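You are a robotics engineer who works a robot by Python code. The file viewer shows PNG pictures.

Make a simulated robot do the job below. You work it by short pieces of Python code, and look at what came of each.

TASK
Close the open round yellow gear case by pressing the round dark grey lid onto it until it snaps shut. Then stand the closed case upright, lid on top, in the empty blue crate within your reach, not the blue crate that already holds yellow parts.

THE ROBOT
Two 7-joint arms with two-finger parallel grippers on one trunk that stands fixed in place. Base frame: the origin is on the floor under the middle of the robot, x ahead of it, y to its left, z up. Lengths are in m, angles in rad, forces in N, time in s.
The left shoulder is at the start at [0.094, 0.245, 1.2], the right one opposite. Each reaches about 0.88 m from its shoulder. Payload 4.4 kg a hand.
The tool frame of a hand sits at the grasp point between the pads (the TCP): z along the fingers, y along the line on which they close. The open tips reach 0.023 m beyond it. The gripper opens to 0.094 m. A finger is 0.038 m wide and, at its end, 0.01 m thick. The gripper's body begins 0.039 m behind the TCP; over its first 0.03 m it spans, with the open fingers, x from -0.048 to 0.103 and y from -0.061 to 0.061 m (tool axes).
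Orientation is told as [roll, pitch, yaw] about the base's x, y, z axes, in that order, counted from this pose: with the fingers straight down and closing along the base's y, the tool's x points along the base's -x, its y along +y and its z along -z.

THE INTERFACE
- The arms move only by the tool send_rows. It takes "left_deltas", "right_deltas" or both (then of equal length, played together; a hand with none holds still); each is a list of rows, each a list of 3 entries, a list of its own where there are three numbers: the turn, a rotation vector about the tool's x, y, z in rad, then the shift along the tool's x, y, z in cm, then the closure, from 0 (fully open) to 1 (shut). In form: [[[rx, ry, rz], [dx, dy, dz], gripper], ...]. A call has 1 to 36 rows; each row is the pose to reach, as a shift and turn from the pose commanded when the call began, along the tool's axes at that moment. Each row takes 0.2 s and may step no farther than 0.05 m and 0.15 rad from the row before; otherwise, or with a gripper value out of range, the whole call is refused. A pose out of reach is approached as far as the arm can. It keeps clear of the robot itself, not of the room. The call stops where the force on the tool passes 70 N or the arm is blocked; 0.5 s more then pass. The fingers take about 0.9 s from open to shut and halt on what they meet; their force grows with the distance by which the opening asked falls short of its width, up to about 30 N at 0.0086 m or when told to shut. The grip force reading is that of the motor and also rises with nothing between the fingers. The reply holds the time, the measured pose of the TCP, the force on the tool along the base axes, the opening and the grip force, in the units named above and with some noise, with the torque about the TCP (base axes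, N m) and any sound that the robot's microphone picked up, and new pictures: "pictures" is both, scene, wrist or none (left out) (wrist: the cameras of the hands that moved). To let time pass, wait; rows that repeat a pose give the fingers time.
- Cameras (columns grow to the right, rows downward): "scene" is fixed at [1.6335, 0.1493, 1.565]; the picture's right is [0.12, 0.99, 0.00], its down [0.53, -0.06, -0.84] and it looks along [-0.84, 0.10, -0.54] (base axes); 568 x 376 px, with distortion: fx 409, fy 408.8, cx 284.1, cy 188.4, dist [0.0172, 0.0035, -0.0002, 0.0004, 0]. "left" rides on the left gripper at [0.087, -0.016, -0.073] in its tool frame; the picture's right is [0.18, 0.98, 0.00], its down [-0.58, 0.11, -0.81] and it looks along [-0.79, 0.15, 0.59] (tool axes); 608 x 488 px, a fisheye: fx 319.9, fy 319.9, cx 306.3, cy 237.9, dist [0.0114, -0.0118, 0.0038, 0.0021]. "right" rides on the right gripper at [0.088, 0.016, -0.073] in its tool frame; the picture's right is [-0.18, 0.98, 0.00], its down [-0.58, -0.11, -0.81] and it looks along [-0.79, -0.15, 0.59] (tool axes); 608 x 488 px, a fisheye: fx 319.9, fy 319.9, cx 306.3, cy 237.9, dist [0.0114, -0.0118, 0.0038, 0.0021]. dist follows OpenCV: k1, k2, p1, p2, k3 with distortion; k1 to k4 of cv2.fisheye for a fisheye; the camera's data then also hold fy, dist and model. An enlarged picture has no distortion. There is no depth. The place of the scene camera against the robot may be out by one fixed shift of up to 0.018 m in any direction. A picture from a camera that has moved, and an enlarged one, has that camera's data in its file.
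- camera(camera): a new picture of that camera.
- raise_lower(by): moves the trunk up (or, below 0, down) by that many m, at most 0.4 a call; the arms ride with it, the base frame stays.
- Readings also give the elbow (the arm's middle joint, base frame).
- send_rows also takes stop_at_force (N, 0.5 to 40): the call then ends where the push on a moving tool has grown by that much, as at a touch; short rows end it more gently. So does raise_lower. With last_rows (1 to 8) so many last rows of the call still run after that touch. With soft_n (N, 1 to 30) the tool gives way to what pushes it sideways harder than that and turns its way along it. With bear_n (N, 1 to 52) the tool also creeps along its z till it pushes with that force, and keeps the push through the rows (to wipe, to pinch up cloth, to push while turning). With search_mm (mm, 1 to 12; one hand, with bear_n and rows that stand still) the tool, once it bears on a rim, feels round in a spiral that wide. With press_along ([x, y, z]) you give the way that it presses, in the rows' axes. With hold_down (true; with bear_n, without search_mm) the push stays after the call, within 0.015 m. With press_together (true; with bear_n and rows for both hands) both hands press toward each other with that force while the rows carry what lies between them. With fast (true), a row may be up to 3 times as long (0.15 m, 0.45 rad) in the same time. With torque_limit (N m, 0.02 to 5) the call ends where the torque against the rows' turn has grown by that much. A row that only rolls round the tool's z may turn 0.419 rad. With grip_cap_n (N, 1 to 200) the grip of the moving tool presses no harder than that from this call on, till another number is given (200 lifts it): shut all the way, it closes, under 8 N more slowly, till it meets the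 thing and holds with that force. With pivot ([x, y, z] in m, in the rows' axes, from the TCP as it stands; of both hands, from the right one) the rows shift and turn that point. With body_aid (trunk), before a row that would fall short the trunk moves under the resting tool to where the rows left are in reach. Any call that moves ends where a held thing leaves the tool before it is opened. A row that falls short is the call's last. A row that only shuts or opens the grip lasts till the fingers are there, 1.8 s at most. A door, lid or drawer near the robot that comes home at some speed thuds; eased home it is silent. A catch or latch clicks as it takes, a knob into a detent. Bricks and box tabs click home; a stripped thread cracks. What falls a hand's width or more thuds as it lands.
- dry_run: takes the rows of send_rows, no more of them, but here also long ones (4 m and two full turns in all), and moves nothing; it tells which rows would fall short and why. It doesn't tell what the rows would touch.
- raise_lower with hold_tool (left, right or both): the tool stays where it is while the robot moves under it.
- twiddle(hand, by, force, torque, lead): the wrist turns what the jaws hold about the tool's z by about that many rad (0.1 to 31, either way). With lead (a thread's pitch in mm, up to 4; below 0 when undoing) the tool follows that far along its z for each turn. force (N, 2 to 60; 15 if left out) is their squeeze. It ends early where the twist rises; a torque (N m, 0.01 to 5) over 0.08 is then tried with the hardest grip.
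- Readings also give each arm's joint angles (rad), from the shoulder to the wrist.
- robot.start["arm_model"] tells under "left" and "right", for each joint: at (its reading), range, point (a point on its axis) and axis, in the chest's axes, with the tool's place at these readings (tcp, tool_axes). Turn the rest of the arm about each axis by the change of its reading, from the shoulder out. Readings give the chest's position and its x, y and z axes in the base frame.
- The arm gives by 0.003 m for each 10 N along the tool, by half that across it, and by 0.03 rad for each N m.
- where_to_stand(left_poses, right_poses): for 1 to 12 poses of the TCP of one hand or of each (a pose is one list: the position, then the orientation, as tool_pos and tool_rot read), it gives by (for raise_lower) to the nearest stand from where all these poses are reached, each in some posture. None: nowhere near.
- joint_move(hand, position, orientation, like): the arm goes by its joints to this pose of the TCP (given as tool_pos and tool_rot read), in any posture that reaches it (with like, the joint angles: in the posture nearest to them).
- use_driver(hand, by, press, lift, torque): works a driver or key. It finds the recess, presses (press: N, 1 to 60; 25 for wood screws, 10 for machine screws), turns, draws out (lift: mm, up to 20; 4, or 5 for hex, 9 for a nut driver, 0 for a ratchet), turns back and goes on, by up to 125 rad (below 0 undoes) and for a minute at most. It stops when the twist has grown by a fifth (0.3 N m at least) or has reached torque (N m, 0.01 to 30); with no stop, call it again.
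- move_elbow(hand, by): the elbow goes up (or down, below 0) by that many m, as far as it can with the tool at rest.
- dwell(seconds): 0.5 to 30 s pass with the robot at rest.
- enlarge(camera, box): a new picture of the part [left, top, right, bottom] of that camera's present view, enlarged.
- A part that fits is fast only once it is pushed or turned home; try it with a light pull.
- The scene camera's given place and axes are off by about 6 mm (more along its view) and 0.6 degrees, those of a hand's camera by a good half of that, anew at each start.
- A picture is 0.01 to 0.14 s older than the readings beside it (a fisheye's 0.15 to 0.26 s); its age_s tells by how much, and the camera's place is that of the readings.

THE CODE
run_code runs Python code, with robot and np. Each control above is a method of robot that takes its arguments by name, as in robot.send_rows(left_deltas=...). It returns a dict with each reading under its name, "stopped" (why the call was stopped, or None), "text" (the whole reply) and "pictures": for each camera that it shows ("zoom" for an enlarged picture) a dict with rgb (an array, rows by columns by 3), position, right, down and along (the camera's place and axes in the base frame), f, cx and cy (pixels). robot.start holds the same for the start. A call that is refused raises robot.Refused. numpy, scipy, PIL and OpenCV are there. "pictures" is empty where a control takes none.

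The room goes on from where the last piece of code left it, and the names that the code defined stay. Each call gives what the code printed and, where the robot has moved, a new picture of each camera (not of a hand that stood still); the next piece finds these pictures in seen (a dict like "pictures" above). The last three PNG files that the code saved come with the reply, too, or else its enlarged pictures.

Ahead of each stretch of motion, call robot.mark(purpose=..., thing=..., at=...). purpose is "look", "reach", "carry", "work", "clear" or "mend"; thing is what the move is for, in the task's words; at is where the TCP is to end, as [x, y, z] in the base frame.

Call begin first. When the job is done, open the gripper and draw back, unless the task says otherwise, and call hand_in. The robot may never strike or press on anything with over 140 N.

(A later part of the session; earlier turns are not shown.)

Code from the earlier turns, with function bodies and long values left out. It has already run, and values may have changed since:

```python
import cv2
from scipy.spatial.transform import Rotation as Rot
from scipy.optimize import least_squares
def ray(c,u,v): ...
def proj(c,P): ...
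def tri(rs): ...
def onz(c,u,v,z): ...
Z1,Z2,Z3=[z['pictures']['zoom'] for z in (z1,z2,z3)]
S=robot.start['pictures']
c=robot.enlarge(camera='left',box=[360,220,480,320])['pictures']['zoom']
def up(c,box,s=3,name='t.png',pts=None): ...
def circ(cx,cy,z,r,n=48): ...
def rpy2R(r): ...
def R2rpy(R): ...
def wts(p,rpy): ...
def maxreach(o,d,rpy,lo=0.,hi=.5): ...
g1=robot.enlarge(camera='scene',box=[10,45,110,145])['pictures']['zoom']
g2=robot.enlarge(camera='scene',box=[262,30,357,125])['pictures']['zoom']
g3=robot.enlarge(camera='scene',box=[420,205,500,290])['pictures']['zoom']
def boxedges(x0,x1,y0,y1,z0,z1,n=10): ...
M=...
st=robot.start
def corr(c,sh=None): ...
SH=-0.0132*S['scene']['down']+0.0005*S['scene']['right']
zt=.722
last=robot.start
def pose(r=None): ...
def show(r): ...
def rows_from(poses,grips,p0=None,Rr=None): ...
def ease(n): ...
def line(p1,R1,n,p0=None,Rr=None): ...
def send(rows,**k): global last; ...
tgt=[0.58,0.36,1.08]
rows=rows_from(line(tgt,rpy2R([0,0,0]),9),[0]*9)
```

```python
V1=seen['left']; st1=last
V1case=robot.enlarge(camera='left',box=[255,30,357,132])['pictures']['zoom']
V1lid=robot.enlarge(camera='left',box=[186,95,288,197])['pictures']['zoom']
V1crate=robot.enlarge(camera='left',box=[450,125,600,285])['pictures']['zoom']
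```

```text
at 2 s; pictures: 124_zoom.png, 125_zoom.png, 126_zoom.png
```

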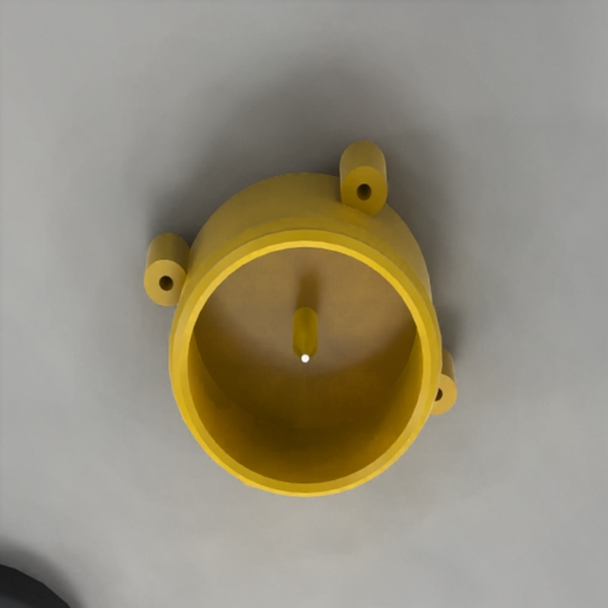

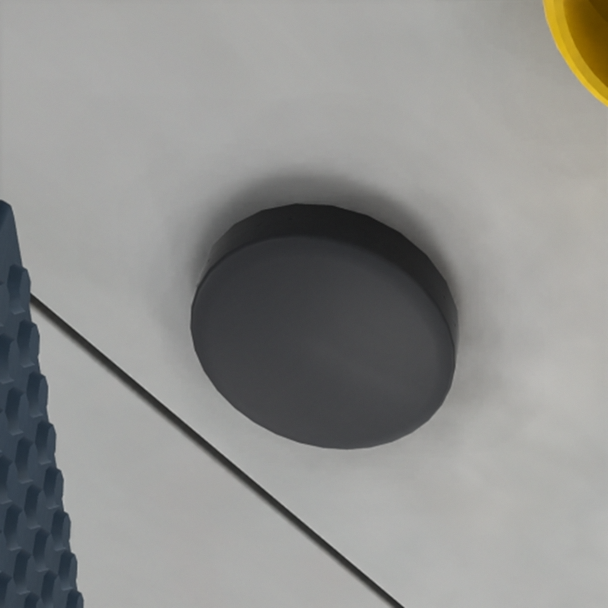

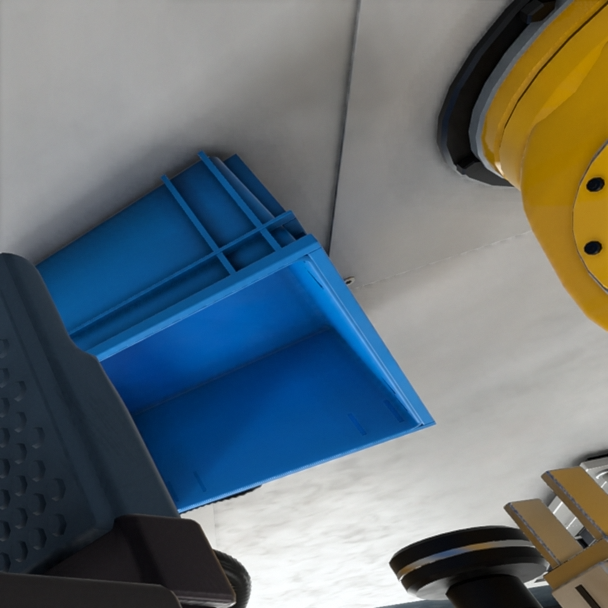

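```python
print('near outer',tri([ray(corr(g3),60+315/2,80/2),ray(V1crate,319,243)]))
print('near inner',tri([ray(corr(g3),60+337/2,97/2),ray(V1crate,309,255)]))
print('far outer',tri([ray(corr(Z3),530,121),ray(V1crate,436,424)]))
print('pin',tri([ray(corr(Z1),317.5,97),ray(Z2,404,284),ray(V1case,305,358)]))
robot.mark(purpose='reach',thing='round dark grey lid',at=[0.58,0.36,0.868])
r=robot.raise_lower(by=-0.211); last=r; print(r['text'])
```

```text
near outer (array([0.67768123, 0.7570225 , 0.83872265]), [np.float64(0.0024539233628880406), np.float64(0.002453923362888241)])
near inner (array([0.68683305, 0.76084335, 0.83782886]), [np.float64(0.0024440631474590916), np.float64(0.0024440631474588444)])
far outer (array([0.81295932, 1.02134035, 0.83976552]), [np.float64(0.0011291076810147022), np.float64(0.0011291076810147826)])
pin (array([0.68997199, 0.38037826, 0.74762177]), [np.float64(0.0005451289925396445), np.float64(0.0007433977541654277), np.float64(0.0007539960964986804)])
time_s: 5.7
left_tool_pos: [0.5795, 0.3598, 0.8697]
left_tool_rot: [-0.001, 0.002, 0.002]
left_contact_force: [-0.1, 0.0, -0.6]
left_torque: [-0.03, 0.02, -0.03]
left_opening: 0.0943
left_gripper_force: 0.0
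left_joint angles: [0.349, 1.728, 0.691, 2.288, 1.724, -1.637, 0.888]
left_elbow: [0.3359, 0.6083, 1.0012]
right_tool_pos: [0.5148, -0.3373, 0.8685]
right_tool_rot: [0.001, 0.084, -0.002]
right_contact_force: [0.1, 0.0, 0.0]
right_torque: [0.0, 0.0, 0.0]
right_opening: 0.094
right_gripper_force: 0.0
right_joint angles: [1.216, 2.419, -0.489, 2.51, -1.084, 1.044, -2.375]
right_elbow: [0.3017, -0.5265, 1.2126]
trunk travel left (down, up): [0.0, 0.388]
chest position: [0.2297, -0.0012, 0.9937]
chest axes: [[0.6401, 0.0001, -0.7683], [0.0, 1.0, 0.0001], [0.7683, 0.0, 0.6401]]
at 6 s; pictures: scene, right, left
```

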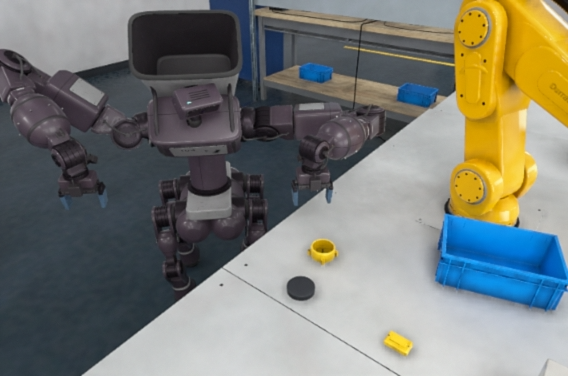

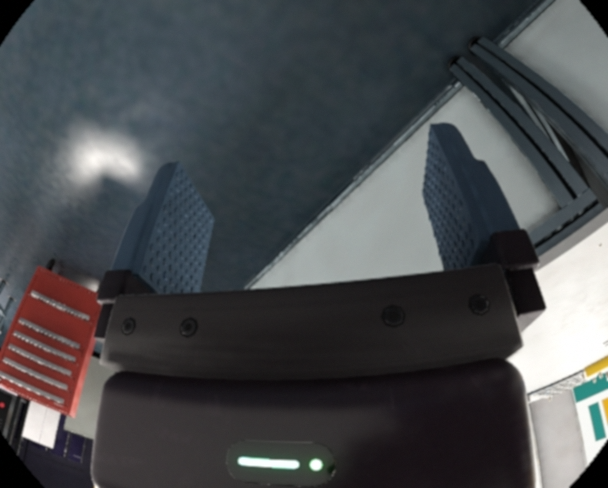

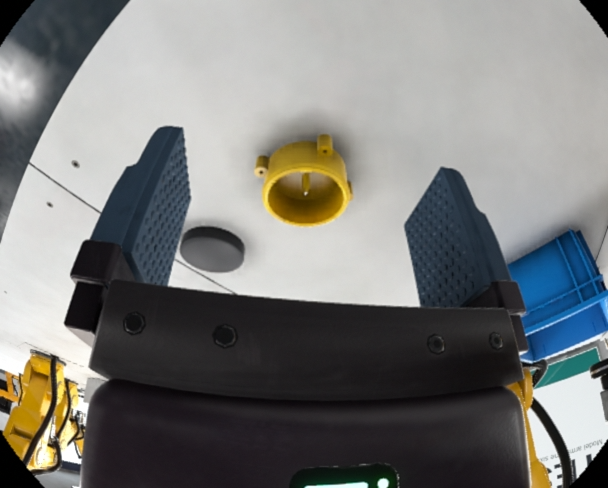

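```python
V2=seen['left']; st2=last
V2case=robot.enlarge(camera='left',box=[245,120,365,240])['pictures']['zoom']
V2lid=robot.enlarge(camera='left',box=[162,198,264,300])['pictures']['zoom']
V2crate=robot.enlarge(camera='left',box=[490,220,608,370])['pictures']['zoom']
AM=robot.start['arm_model']['left']
def fk(q,r=None):
    r=r or last
    Rc=np.array(r['chest axes']).T; pc=np.array(r['chest position'])
    R=np.eye(3);t=np.zeros(3);pts=[];axs=[]
    for i in range(7):
        p=np.array(AM['point'][i]);a=np.array(AM['axis'][i]);a=a/np.linalg.norm(a)
        pts.append(pc+Rc@(R@p+t));axs.append(Rc@R@a)
        Ri=Rot.from_rotvec(a*(q[i]-AM['at'][i])).as_matrix()
        t=R@(p-Ri@p)+t;R=R@Ri
    return pc+Rc@(R@np.array(AM['tcp'])+t),Rc@R@np.array(AM['tool_axes']).T,np.array(pts),np.array(axs)
p,R,pts,axs=fk(last['left_joint angles']);print(p,R2rpy(R));print(pts)
def dry(ps):
    return robot.dry_run(left_deltas=rows_from(ps,[0]*len(ps)))['text']
ang=np.radians(45)
for d in (0.0,0.02,0.04,0.06):
    p=np.array([.688,.76,.77])+d*np.array([np.cos(ang),np.sin(ang),0])
    print(d,p,dry([(p,rpy2R([0,0,0]))]))
```

```text
[0.58022417 0.35919593 0.8700755 ] [-0.00308312  0.00032677  0.0014809 ]
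[[0.242502   0.169602   0.97835108]
 [0.24828494 0.24319516 0.9734031 ]
 [0.26601573 0.35380316 0.98107611]
 [0.33818795 0.60675283 1.00368518]
 [0.43206757 0.54133049 1.01601257]
 [0.58021417 0.35970103 1.03207286]
 [0.58026472 0.35952891 0.97708043]]
0.0 [0.688 0.76  0.77 ] every row is in reach
0.02 [0.70214214 0.77414214 0.77      ] every row is in reach
0.04 [0.71628427 0.78828427 0.77      ] every row is in reach
0.06 [0.73042641 0.80242641 0.77      ] left hand would fall short: row 1 (row 1: the arm is stretched; short by 0.005 m and 0.0 rad; no clear posture reaches the last pose from here; it does with the tool turned by [0.524, 0.0, 0.0] rad about the base axes; with body_aid the robot looks for a place from which the rows are in reach)
at 6 s; pictures: scene, 129_zoom.png, 130_zoom.png, 131_zoom.png
```

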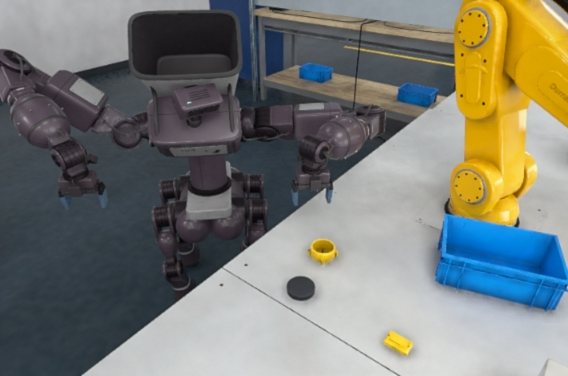

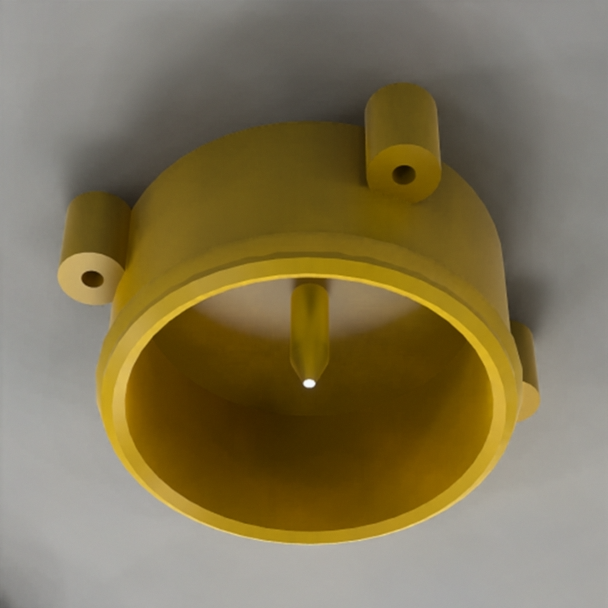

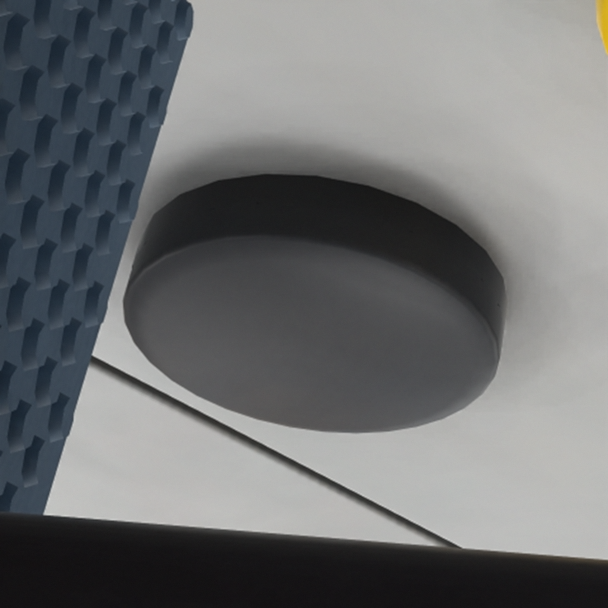

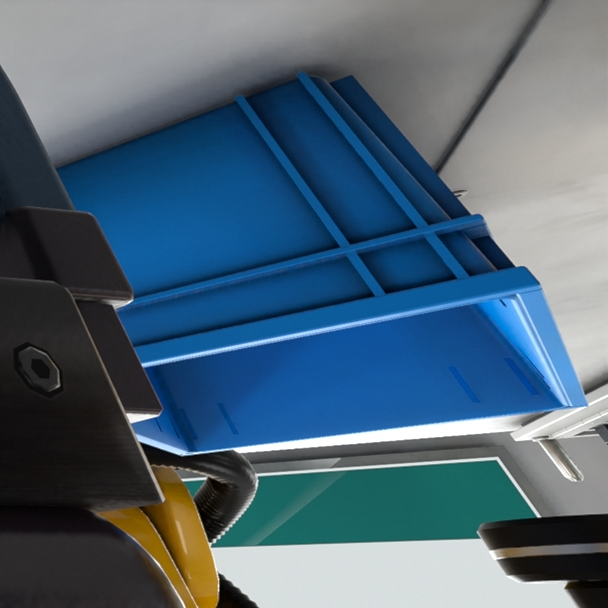

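```python
print('near outer',tri([ray(corr(g3),60+315/2,80/2),ray(V1crate,319,243),ray(V2crate,541,286)]))
print('near inner',tri([ray(corr(g3),60+337/2,97/2),ray(V1crate,309,255),ray(V2crate,521,294)]))
print('far outer',tri([ray(corr(Z3),530,121),ray(V1crate,436,424),ray(V2crate,586,406)]))
def gmodel(w):
    h=w/2
    parts=dict(f=np.vstack([boxedges(-.019,.019,h,h+.014,-.05,.023),boxedges(-.019,.019,-h-.014,-h,-.05,.023)]),
      rail=boxedges(-.024,.024,-.047,.047,-.055,-.037),body=boxedges(-.027,.027,-.047,.047,-.082,-.052),
      sb=boxedges(-.048,-.027,-.016,.016,-.072,-.039),
      fl=np.vstack([circ(0,0,z,.036,32) for z in (-.082,-.095,-.11,-.125)]),
      cam=boxedges(.07,.105,-.033,.001,-.1,-.06))
    return parts
M=np.vstack(list(gmodel(.094).values()))
for g,h,n,bx in ((g1,'right','a.png',(60,0,500,377)),(g2,'left','b.png',(160,60,400,377))):
    W=np.array(st[h+'_tool_pos'])+M@rpy2R(st[h+'_tool_rot']).T
    up(g,bx,3,n,proj(corr(g),W))
CI=np.array([.689,.759]);ca=np.radians(63.3);cn=np.array([np.cos(ca),np.sin(ca)]);ct=np.array([np.sin(ca),-np.cos(ca)]);RIM=.84
def clear(W):
    n=(W[:,:2]-CI)@cn;t=(W[:,:2]-CI)@ct
    d=np.minimum(np.minimum(n,.275-n),np.minimum(t,.178-t));h=W[:,2]-RIM
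    return np.where(h<=0,d,np.hypot(np.maximum(d,0),h))
SHO=np.array([.252,.241,.975])
print('reach',np.linalg.norm(np.array([.727,.799,.932])-SHO))
RE=np.linalg.norm(np.array([.727,.799,.932])-SHO)-.004
parts=gmodel(.086);M=np.vstack(list(parts.values()))
for th in (0,10,15,20,25,30,35):
    best=[]
    t=np.radians(th)
    ztcp=.72+.004+.02+.002+.023*np.cos(t)+.019*np.sin(t)
    for yaw in (0,15,30,40,50,63):
        R=rpy2R([0,t,np.radians(yaw)-np.pi]);b=(-1,)
        for hd in np.radians(np.arange(38,52,.25)):
            wz=ztcp+.162*np.cos(t);hr=np.sqrt(RE**2-(wz-SHO[2])**2)
            p=np.array([SHO[0]+hr*np.cos(hd),SHO[1]+hr*np.sin(hd),wz])+.162*R[:,2]
            cl=clear(p+M@R.T).min()
            if cl>b[0]: b=(round(cl,4),yaw,np.round(p,3).tolist())
        best.append(b)
    print(th,[(float(b[0]),b[1]) for b in best],max(best))
```

```text
near outer (array([0.67632534, 0.75802771, 0.83826865]), [np.float64(0.002998342827393684), np.float64(0.0024698398413553853), np.float64(0.001951575676467283)])
near inner (array([0.68513417, 0.76206333, 0.83751808]), [np.float64(0.0033042210181728703), np.float64(0.0024597306674322018), np.float64(0.002629967892176793)])
far outer (array([0.81223665, 1.02240831, 0.83876452]), [np.float64(0.001010583914532841), np.float64(0.001811067852663374), np.float64(0.0012259584494349678)])
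reach 0.7340558561853451
0 [(-0.0157, 0), (-0.0131, 15), (-0.0095, 30), (-0.011, 40), (-0.011, 50), (-0.0087, 63)] (np.float64(-0.0087), 63, [0.751, 0.772, 0.769])
10 [(-0.0059, 0), (-0.0003, 15), (0.0033, 30), (0.0022, 40), (0.0022, 50), (0.004, 63)] (np.float64(0.004), 63, [0.773, 0.788, 0.772])
15 [(-0.0008, 0), (0.0044, 15), (0.0091, 30), (0.009, 40), (0.009, 50), (0.0105, 63)] (np.float64(0.0105), 63, [0.784, 0.796, 0.773])
20 [(0.0042, 0), (0.0083, 15), (0.0142, 30), (0.0159, 40), (0.0158, 50), (0.0171, 63)] (np.float64(0.0171), 63, [0.794, 0.803, 0.774])
25 [(0.0086, 0), (0.0132, 15), (0.019, 30), (0.0228, 40), (0.0224, 50), (0.0232, 63)] (np.float64(0.0232), 63, [0.805, 0.81, 0.775])
30 [(0.0122, 0), (0.0179, 15), (0.0195, 30), (0.022, 40), (0.0244, 50), (0.0258, 63)] (np.float64(0.0258), 63, [0.812, 0.819, 0.775])
35 [(0.0148, 0), (0.0176, 15), (0.0172, 30), (0.0217, 40), (0.0239, 50), (0.0257, 63)] (np.float64(0.0257), 63, [0.817, 0.829, 0.776])
at 6 s; pictures: a.png, b.png
```

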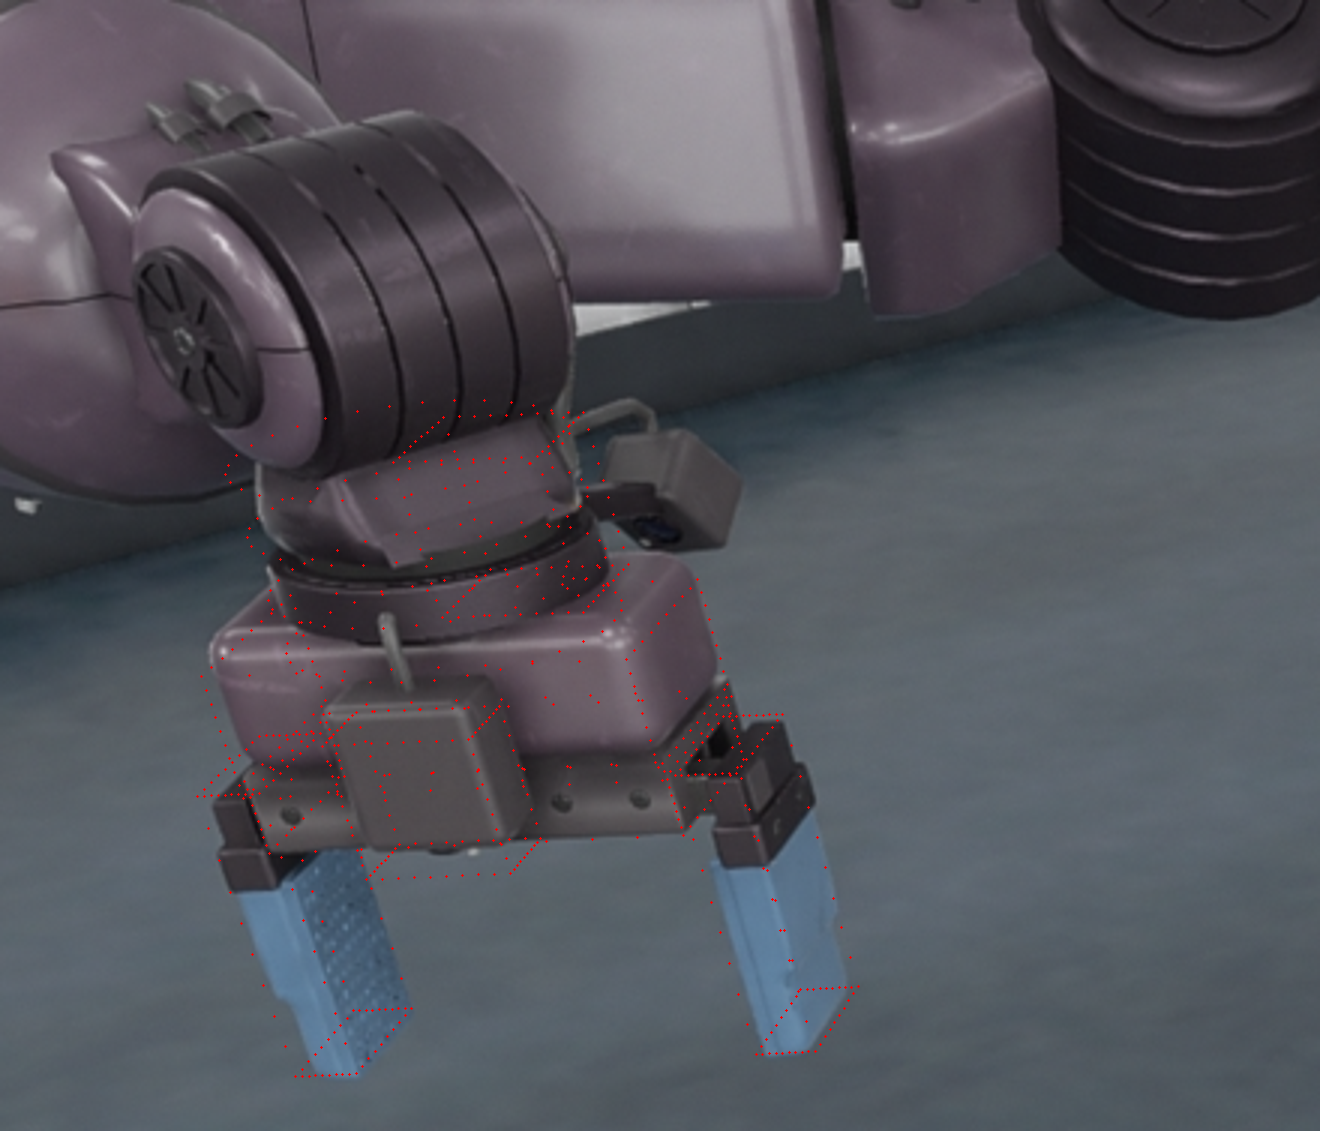

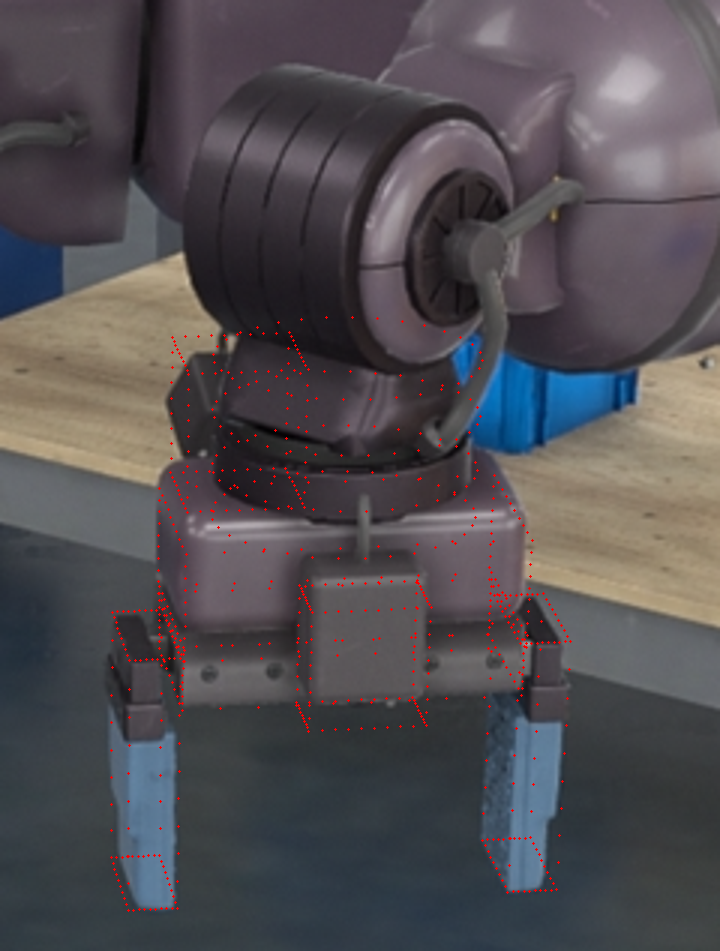

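```python
for nm,obs in dict(pin=[(Z2,404,284),(V1case,305,358),(V2case,309,383)],A=[(Z2,440.5,191.5),(V1case,364,191),(V2case,403.5,175)],B=[(Z2,299,235.5),(V1case,166,283),(V2case,92,279)],C=[(Z2,509.5,291),(V1case,437,394)]).items():
    p,e=tri([ray(*o) for o in obs]);print(nm,np.round(p,4),np.round(e,4))
TH=np.radians(25);YAW=np.radians(63-180)
RG=rpy2R([0,TH,YAW]);print(RG)
seq=[[.826,.29,.81],[.826,.29,.751],[.826,.29,.80],[.69,.38,.80],[.69,.38,.77],[.69,.38,.92],[.797,.802,.92],[.797,.802,.775]]
print(dry([(np.array(p),RG) for p in seq]))
fl=robot.enlarge(camera='left',box=[60,110,240,300])['pictures']['zoom']
fr=robot.enlarge(camera='left',box=[370,150,540,320])['pictures']['zoom']
p,R=pose()
M=np.vstack([boxedges(-.019,.019,.047,.057,-.025,.023,25),boxedges(-.019,.019,-.057,-.047,-.025,.023,25)])
up(fl,(0,0,608,608),2,'a.png',proj(fl,p+M@R.T));up(fr,(0,0,608,608),2,'b.png',proj(fr,p+M@R.T))
```

```text
pin [0.6924 0.3805 0.7438] [0.0005 0.0001 0.0006]
A [0.6512 0.3886 0.7344] [0.0006 0.0004 0.001 ]
B [0.6843 0.3399 0.7335] [0.0007 0.0001 0.0008]
C [0.7    0.4211 0.7349] [0. 0.]
[[ 0.41145513  0.89100652  0.19186468]
 [ 0.80752615 -0.4539905   0.37655563]
 [ 0.42261826  0.         -0.90630779]]
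every row is in reach
at 6 s; pictures: scene, a.png, b.png
```

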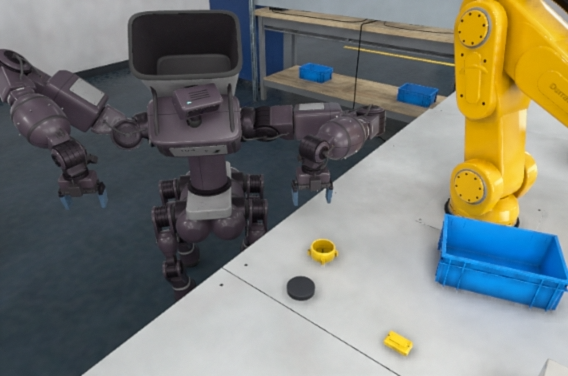

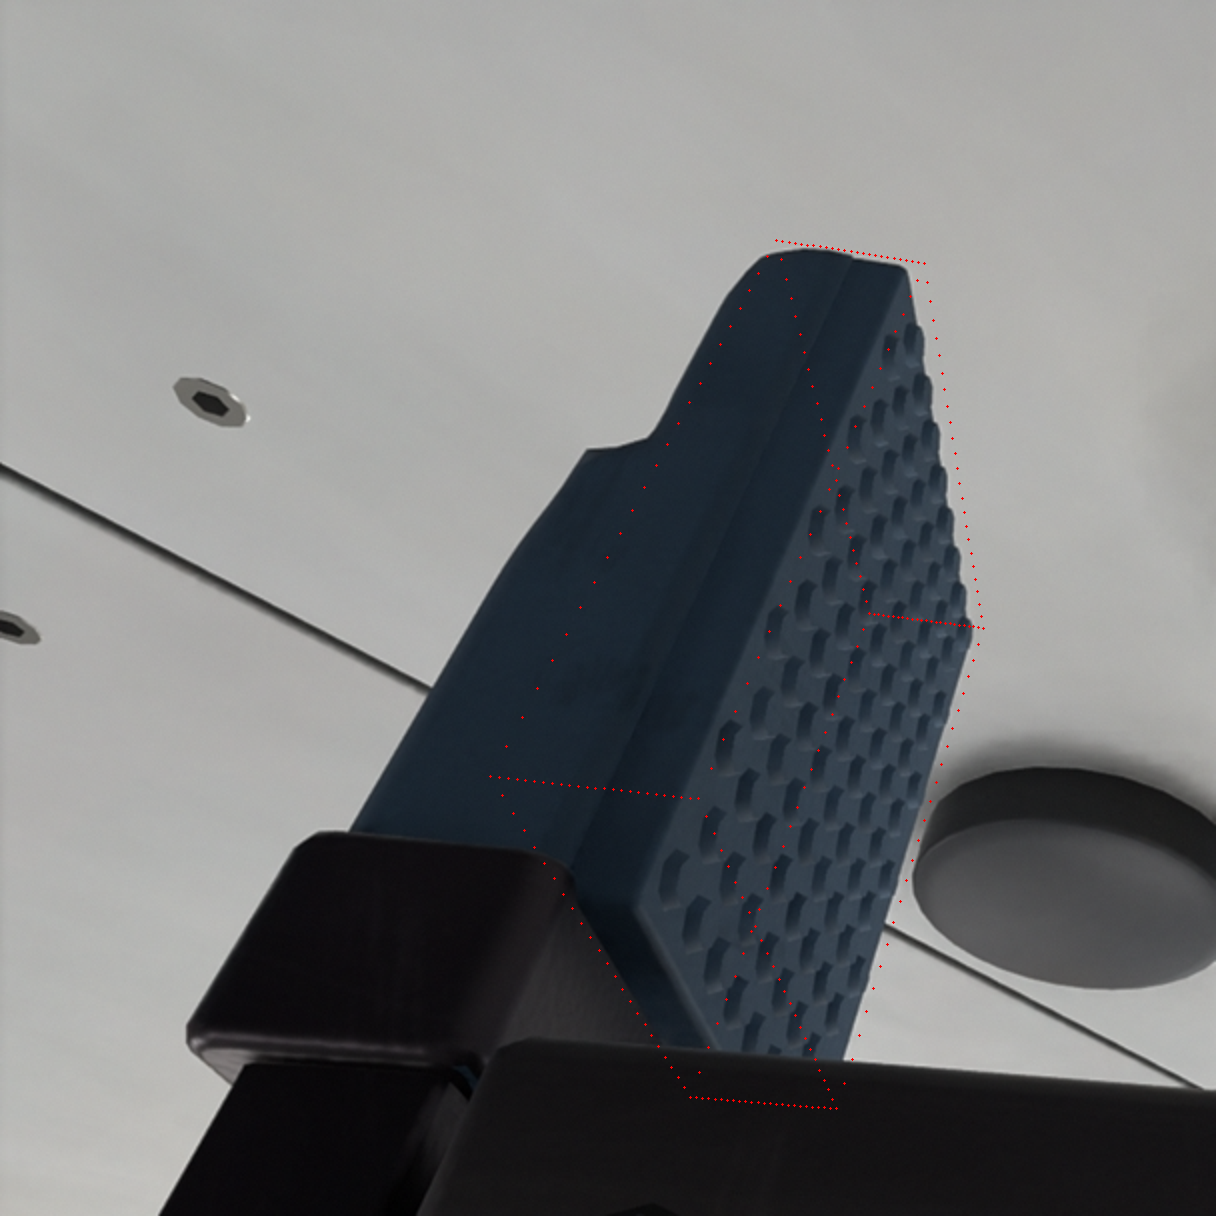

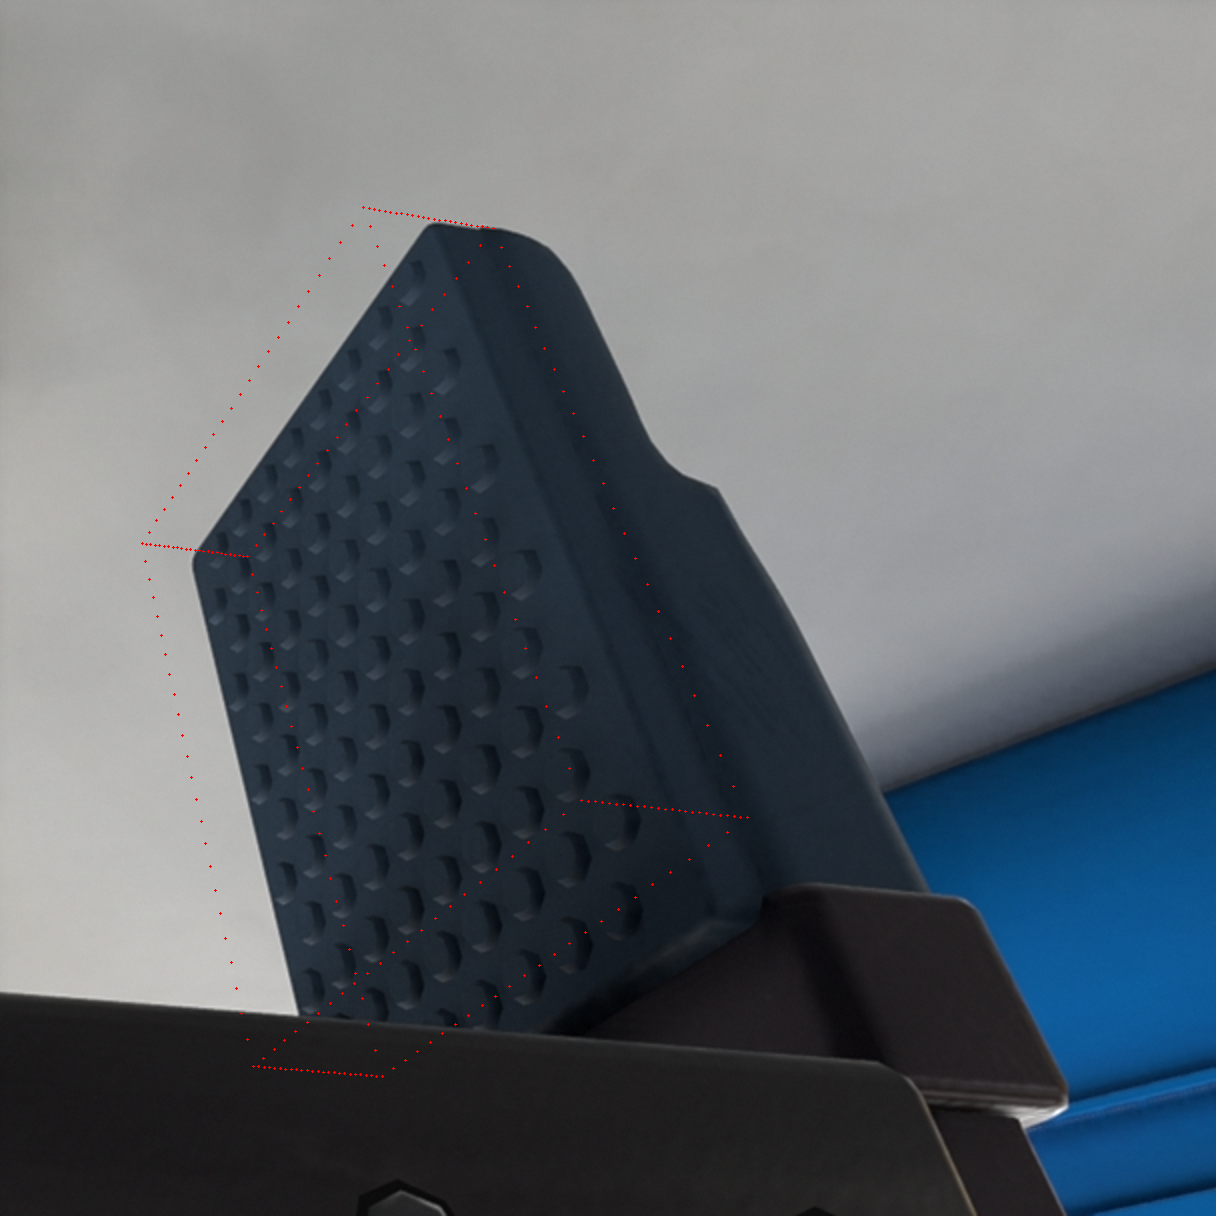

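```python
tgt=[.826,.288,.805]
n=22
rows=rows_from(line(tgt,RG,n),[0]*n)
print(robot.dry_run(left_deltas=rows)['text'])
robot.mark(purpose='reach',thing='round dark grey lid',at=tgt)
r=send(rows); st3=r
```

```text
every row is in reach
time_s: 10.6
left_tool_pos: [0.8275, 0.2877, 0.8048]
left_tool_rot: [0.006, 0.437, -2.041]
left_contact_force: [0.8, 0.2, -0.1]
left_torque: [0.0, -0.01, 0.02]
left_opening: 0.0943
left_gripper_force: 0.1
left_joint angles: [-0.454, 2.562, 1.098, 1.552, 1.463, -1.33, -1.112]
left_elbow: [0.5493, 0.4339, 1.0769]
left joints allow a turn about the tool's z of: [1.745, -4.014]
trunk travel left (down, up): [0.0, 0.388]
chest position: [0.2301, -0.0012, 0.9933]
chest axes: [[0.6392, 0.0001, -0.7691], [0.0, 1.0, 0.0001], [0.7691, 0.0, 0.6392]]
at 11 s; pictures: scene, left
```

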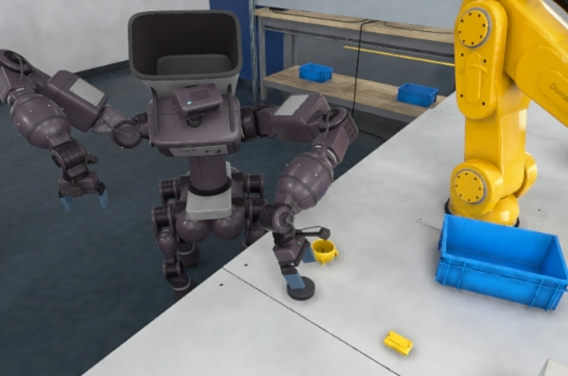

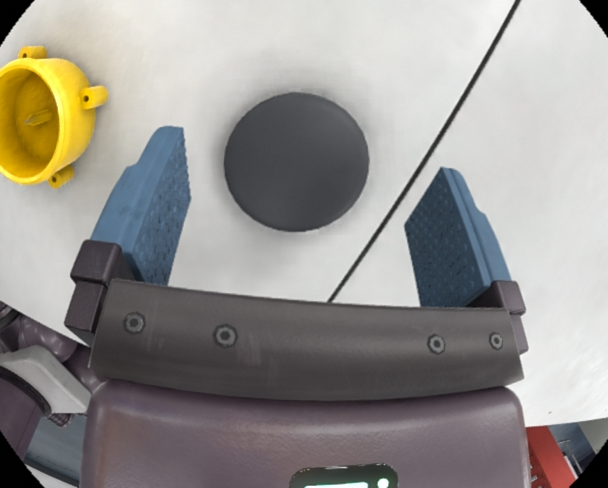

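```python
V3=seen['left']
V3lid=robot.enlarge(camera='left',box=[206,72,386,252])['pictures']['zoom']
V3case=robot.enlarge(camera='left',box=[0,35,125,200])['pictures']['zoom']
S3=robot.enlarge(camera='scene',box=[270,235,345,305])['pictures']['zoom']
```

```text
at 11 s; pictures: 144_zoom.png, 145_zoom.png, 146_zoom.png
```

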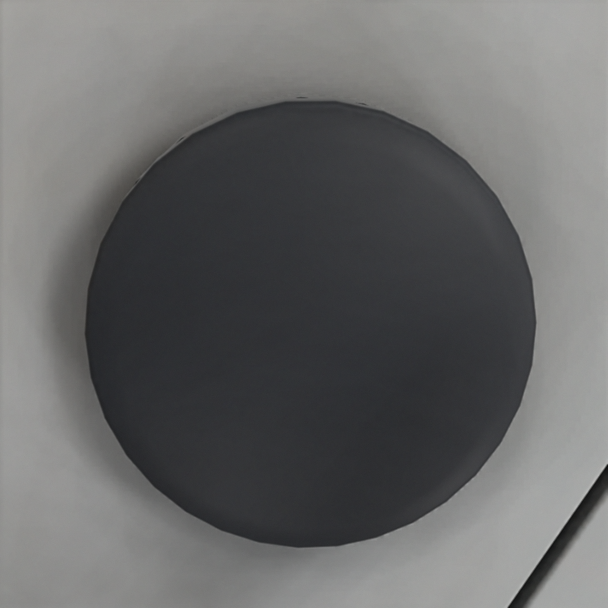

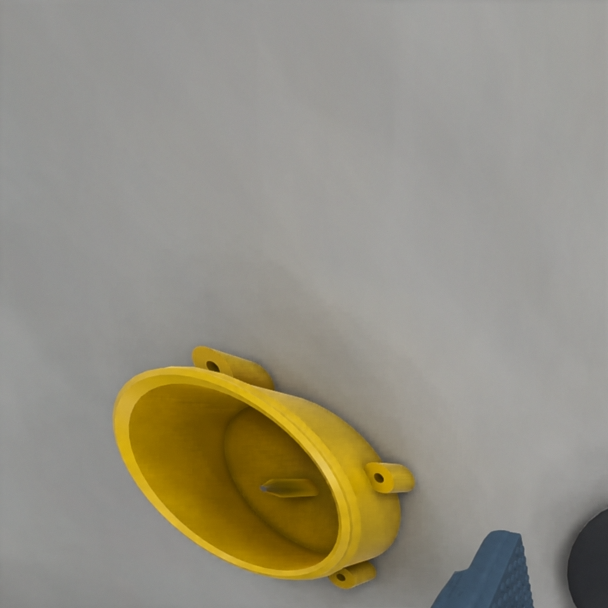

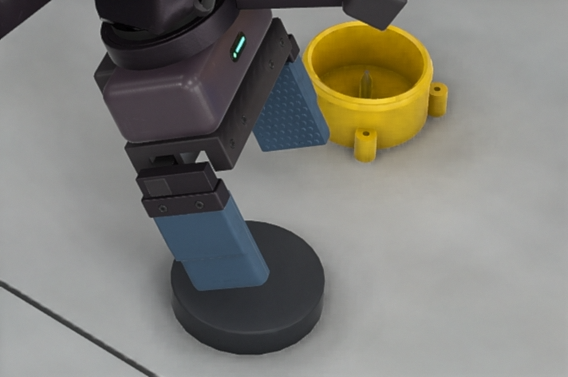

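```python
def sil(c,seed,thr=None,k=4):
    g=cv2.cvtColor(c['rgb'],cv2.COLOR_RGB2GRAY).astype(np.float32)
    G=cv2.resize(g,None,fx=k,fy=k,interpolation=cv2.INTER_CUBIC)
    # radial edge search from seed
    pts=[]
    m=(g<thr).astype(np.uint8)
    return G
from scipy.ndimage import map_coordinates,gaussian_filter
def hc(c,d):
    c=dict(c);A=np.stack([c['right'],c['down'],c['along']],1)
    c['position']=np.array(c['position'])+A@d[:3]
    B=A@Rot.from_rotvec(d[3:6]).as_matrix()
    c['right'],c['down'],c['along']=B.T
    return c
def edgepts(c,model2d,w=14,n=72,skip=None):
    g=gaussian_filter(cv2.cvtColor(c['rgb'],cv2.COLOR_RGB2GRAY).astype(float),.7)
    h=cv2.convexHull(model2d.astype(np.float32))[:,0];ce=h.mean(0)
    an=np.arctan2(*(h-ce).T[::-1]);rr=np.linalg.norm(h-ce,axis=1);o=np.argsort(an)
    out=[]
    for t in np.linspace(-np.pi,np.pi,n,endpoint=False):
        r0=np.interp(t,an[o],rr[o],period=2*np.pi);s=np.arange(r0-w,r0+w,.25)
        v=map_coordinates(g,[ce[1]+s*np.sin(t),ce[0]+s*np.cos(t)],order=3,mode='nearest')
        i=np.argmax(np.gradient(v));out.append(ce+s[i]*np.array([np.cos(t),np.sin(t)]))
    return np.array(out)
def lidmodel(x,y,z,r,h): return np.vstack([circ(x,y,z,r,90),circ(x,y,z+h-.001,r,90),circ(x,y,z+h,r-.001,90)])
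LV=[(Z2,0),(V1lid,1),(V2lid,2),(V3lid,3)]
LE=[edgepts(c_,proj(c_,lidmodel(.829,.289,.718,.04,.016)),w) for (c_,_),w in zip(LV,(10,12,16,28))]
def sdist(model2d,pts):
    h=cv2.convexHull(model2d.astype(np.float32),returnPoints=False)[:,0];H=model2d[h]
    e=np.roll(H,-1,0)-H;nn=np.stack([e[:,1],-e[:,0]],1);nn/=np.linalg.norm(nn,axis=1)[:,None]
    if ((H-H.mean(0))*nn).sum()<0: nn=-nn
    return ((pts[:,None]-H[None])*nn[None]).sum(2).max(1)
FO=[('pin',Z2,0,404,284),('pin',V1case,1,305,358),('pin',V2case,2,309,383),('pin',V3case,3,263,489),
 (2,Z2,0,440.5,191.5),(2,V1case,1,364,191),(2,V2case,2,403.5,175),
 (3,Z2,0,299,235.5),(3,V1case,1,166,283),(3,V2case,2,92,279),(3,V3case,3,340.5,577.5),
 (1,Z2,0,509.5,291),(1,V1case,1,436,394),(1,V3case,3,212.5,367),(0,V3case,3,379,477.5)]
p2,R2=pose(st2)
FC=[(fl,907/2,266/2,1,-1),(fl,972/2,630/2,-1,-1),(fr,432/2,221/2,1,1),(fr,191/2,562/2,-1,1)]
def res(x,det=False):
    d=x[:6];cx,cy,zt,la,lr,lh,ph=x[6:13];lx,ly,r,h=x[13:17];pv=x[17:41].reshape(4,6);fy=x[41]
    out=list(d[:3]/.004)+list(d[3:]/.006)+list((pv/np.array([.0004]*3+[.0012]*3)).ravel())+[(fy-.0475)/.0005]
    f=[]
    for k,c_,vi,u,v in FO:
        P=[cx,cy,zt+ph] if k=='pin' else [cx+lr*np.cos(la+k*np.pi/2),cy+lr*np.sin(la+k*np.pi/2),zt+lh]
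        f+=list(proj(hc(c_,d+pv[vi]),np.array(P))[0]-[u,v])
    l=[sdist(proj(hc(c_,d+pv[vi]),lidmodel(lx,ly,zt,r,h)),E) for (c_,vi),E in zip(LV,LE)]
    g=[]
    for c_,u,v,sx,sy in FC:
        g+=list(proj(hc(c_,d),p2+R2@np.array([.019*sx,fy*sy,.023]))[0]-[u,v])
    if det: print(np.round(f,1),[round(float(np.std(i)),2) for i in l],np.round(g,1))
    return np.concatenate([out,np.array(f)/1.,np.concatenate(l)/2,np.array(g)/3])
x0=np.r_[np.zeros(6),.692,.3805,.718,-.19,.0415,.016,.026,.829,.289,.039,.016,np.zeros(24),.0475]
sol=least_squares(res,x0,x_scale=.001,loss='soft_l1');X=sol.x;res(X,True)
sd=np.sqrt(np.diag(np.linalg.inv(sol.jac.T@sol.jac)))
print(np.round(X[:17],4));print(np.round(sd[:17],4));print(np.round(X[17:],4))
```

```text
[ 0.4  0.3  0.5 -0.4  0.3  0.4  0.7  0.3 -0.  -0.   0.4 -0.   0.1 -0.3
 -0.7  0.3  0.2 -0.2  0.1  0.5  0.6  0.5 -0.2  0.2  0.5 -0.   0.3  1.4
 -0.3  0.6] [0.2, 1.5, 0.49, 1.37] [ 0.1 -5.  -0.1  4.5  0.9 -2.5 -1.5  0.8]
[-1.900e-03 -1.800e-03  5.900e-03  1.200e-03  4.000e-04 -1.100e-03
  6.907e-01  3.786e-01  7.186e-01 -1.968e-01  4.070e-02  1.640e-02
  2.630e-02  8.276e-01  2.884e-01  3.980e-02  1.600e-02]
[0.0004 0.0005 0.0011 0.0025 0.002  0.0027 0.0008 0.0004 0.0014 0.0041
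 0.0001 0.0004 0.0004 0.0007 0.0006 0.0001 0.0003]
[-0.0002  0.0002 -0.     -0.001  -0.0011 -0.      0.0002 -0.0002 -0.0007
  0.0032 -0.0001  0.0007  0.      0.0009  0.0002 -0.001  -0.0001  0.0004
 -0.0001 -0.0001  0.0009  0.0002  0.004  -0.0016  0.0475]
at 11 s; pictures: none, as the robot has not moved
```

```python
D=X[:6].copy();U=np.array([np.cos(np.radians(63)),np.sin(np.radians(63)),0])
tgt=np.array([.8276,.2884,.750])+.002*U
n=5
rows=rows_from(line(tgt,RG,n),[0]*n)
robot.mark(purpose='reach',thing='round dark grey lid',at=tgt.tolist())
r=send(rows,stop_at_force=5); st4=r
```

```text
time_s: 13.3
left_tool_pos: [0.8279, 0.2905, 0.7507]
left_tool_rot: [-0.003, 0.436, -2.045]
left_contact_force: [0.5, -0.5, 0.2]
left_torque: [0.0, 0.03, 0.02]
left_opening: 0.0943
left_gripper_force: 0.0
left_joint angles: [-0.731, 2.56, 1.347, 1.511, 1.299, -1.368, -1.103]
left_elbow: [0.5562, 0.445, 1.022]
left joints allow a turn about the tool's z of: [1.92, -4.189]
trunk travel left (down, up): [0.0, 0.388]
chest position: [0.2296, -0.0012, 0.9939]
chest axes: [[0.6406, 0.0, -0.7679], [0.0, 1.0, 0.0001], [0.7679, 0.0, 0.6406]]
at 13 s; pictures: scene, left
```

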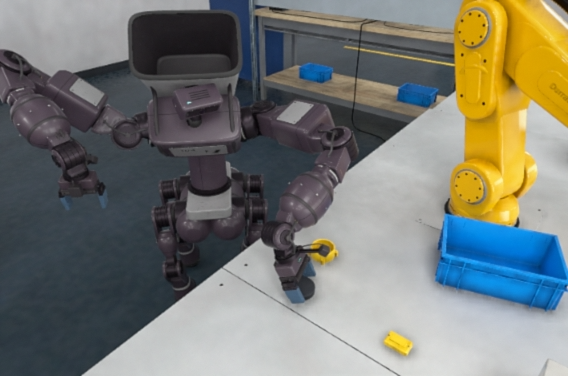

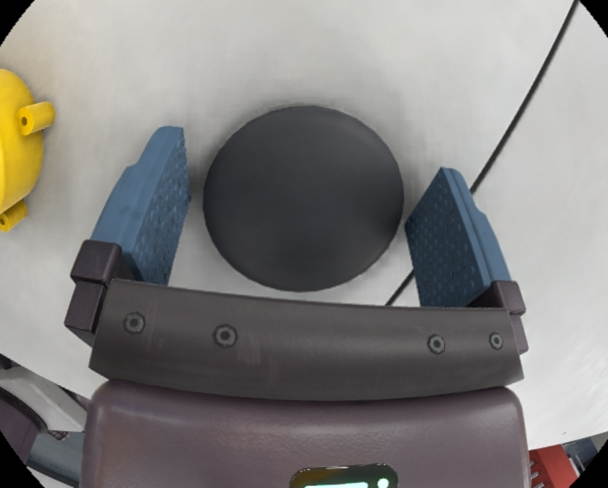

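```python
V4lid=robot.enlarge(camera='left',box=[174,68,434,328])['pictures']['zoom']
S4=robot.enlarge(camera='scene',box=[270,250,333,313])['pictures']['zoom']
def fitlid(c,x0,r=None,w=14,mask=None,name=None):
    r=r or X[15];cc=hc(c,D)
    E=edgepts(cc,proj(cc,lidmodel(*x0,r,.016)),w,n=120)
    if mask is not None: E=E[mask(E)]
    s=least_squares(lambda x:sdist(proj(cc,lidmodel(*x,r,.016)),E),x0,x_scale=.001,loss='cauchy',f_scale=1.5)
    if name: up(c,(0,0,608,608),2,name,np.vstack([proj(cc,circ(s.x[0],s.x[1],s.x[2]+.015,r,180))]))
    return s.x,np.median(np.abs(s.fun))
L4,e=fitlid(V4lid,[.8276,.2884,.7186],name='a.png');p,R=pose()
print(L4,e,'along',(L4-p)@U,'across',(L4-p)@R[:,1],'dz',L4[2]-p[2])
up(S4,(120,60,440,360),3,'b.png')
```

```text
[0.8258395  0.29010776 0.71894436] 0.5364156858572171 along -0.0012849398685150293 across -0.0015693012439430766 dz -0.03175563961432748
at 13 s; pictures: a.png, b.png
```

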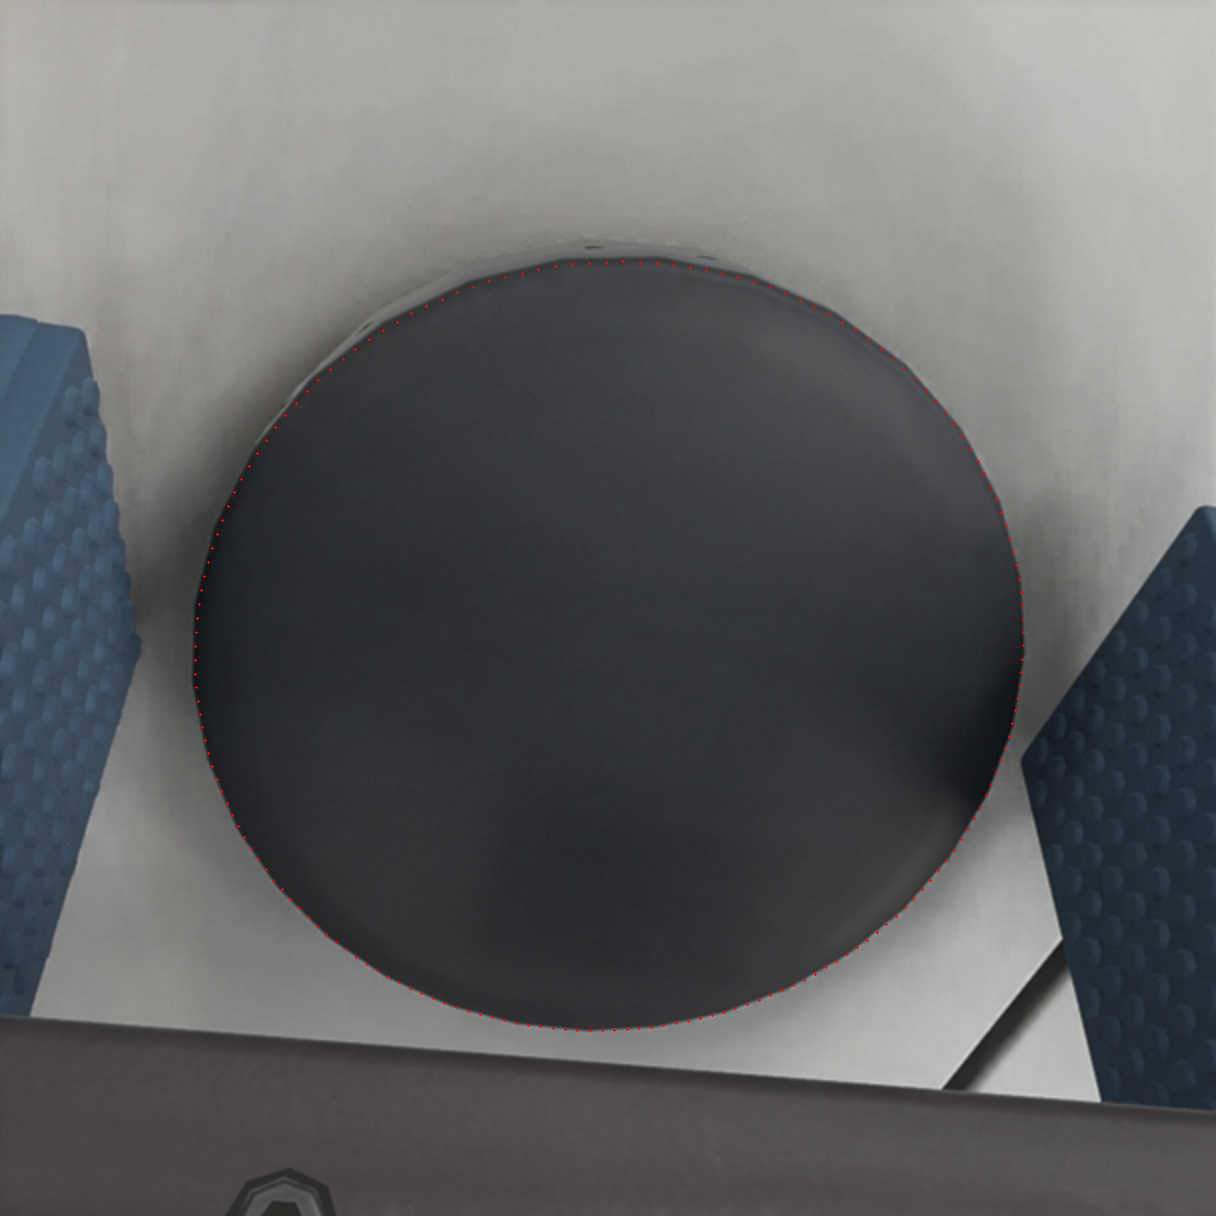

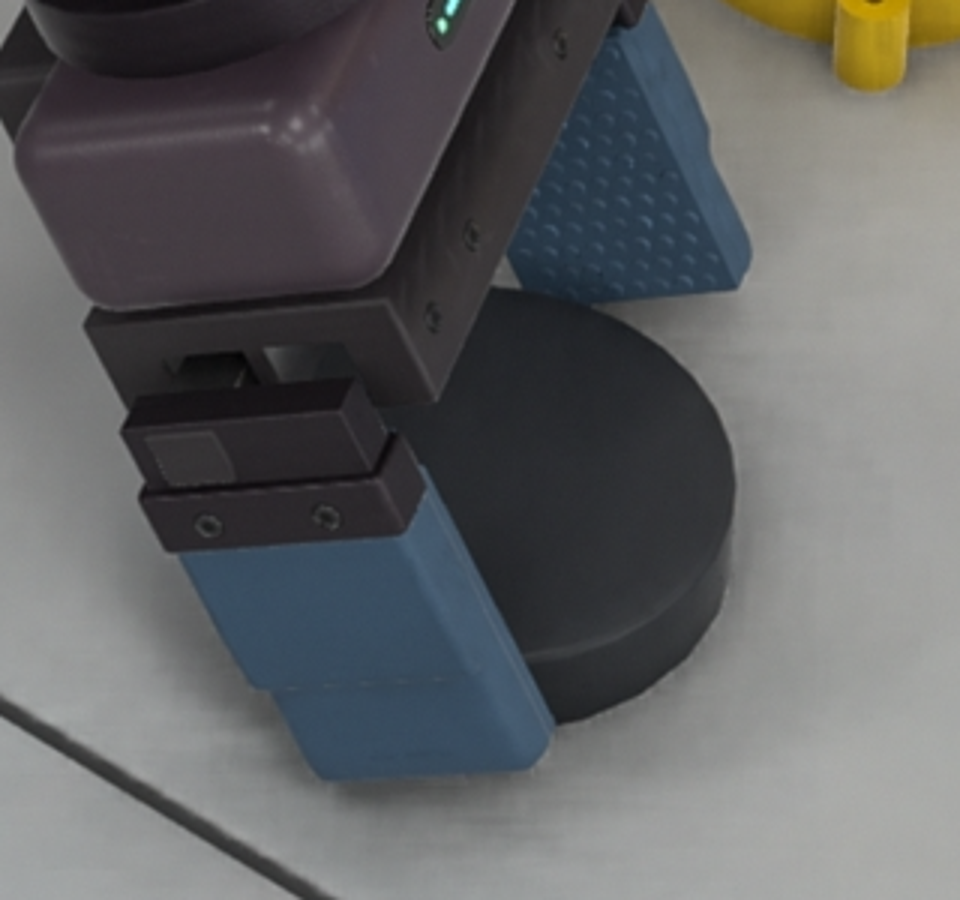

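```python
p,R=pose()
tgt=p+np.array([0,0,-.0012])-.001*R[:,1]+.0005*U
rows=rows_from([(tgt,R)]*2,[0.06,1])
robot.mark(purpose='reach',thing='round dark grey lid',at=tgt.tolist())
r=send(rows); st5=r
V5lid=robot.enlarge(camera='left',box=[174,68,434,328])['pictures']['zoom']
mk=lambda E:(np.abs(E[:,0]-304)<175)|(E[:,1]<230)
L5,e=fitlid(V5lid,L4,mask=mk,name='a.png');p,R=pose()
print(L5,e,'along',(L5-p)@U,'across',(L5-p)@R[:,1],'dz',L5[2]-p[2])
```

```text
time_s: 14.3
left_tool_pos: [0.827, 0.2912, 0.7491]
left_tool_rot: [-0.003, 0.436, -2.045]
left_contact_force: [0.7, 0.3, 0.4]
left_torque: [0.0, -0.02, -0.02]
left_opening: 0.0789
left_gripper_force: 29.8
left_joint angles: [-0.733, 2.56, 1.344, 1.513, 1.297, -1.363, -1.101]
left_elbow: [0.5536, 0.4448, 1.0221]
left joints allow a turn about the tool's z of: [1.92, -4.189]
trunk travel left (down, up): [0.0, 0.388]
chest position: [0.2298, -0.0011, 0.9938]
chest axes: [[0.6404, 0.0, -0.7681], [0.0, 1.0, 0.0], [0.7681, 0.0, 0.6404]]
[0.8261544  0.28994929 0.71897402] 0.6937789632409377 along -0.0014982807089301364 across -0.00010115477834055336 dz -0.030125982384984873
at 14 s; pictures: scene, left, a.png
```

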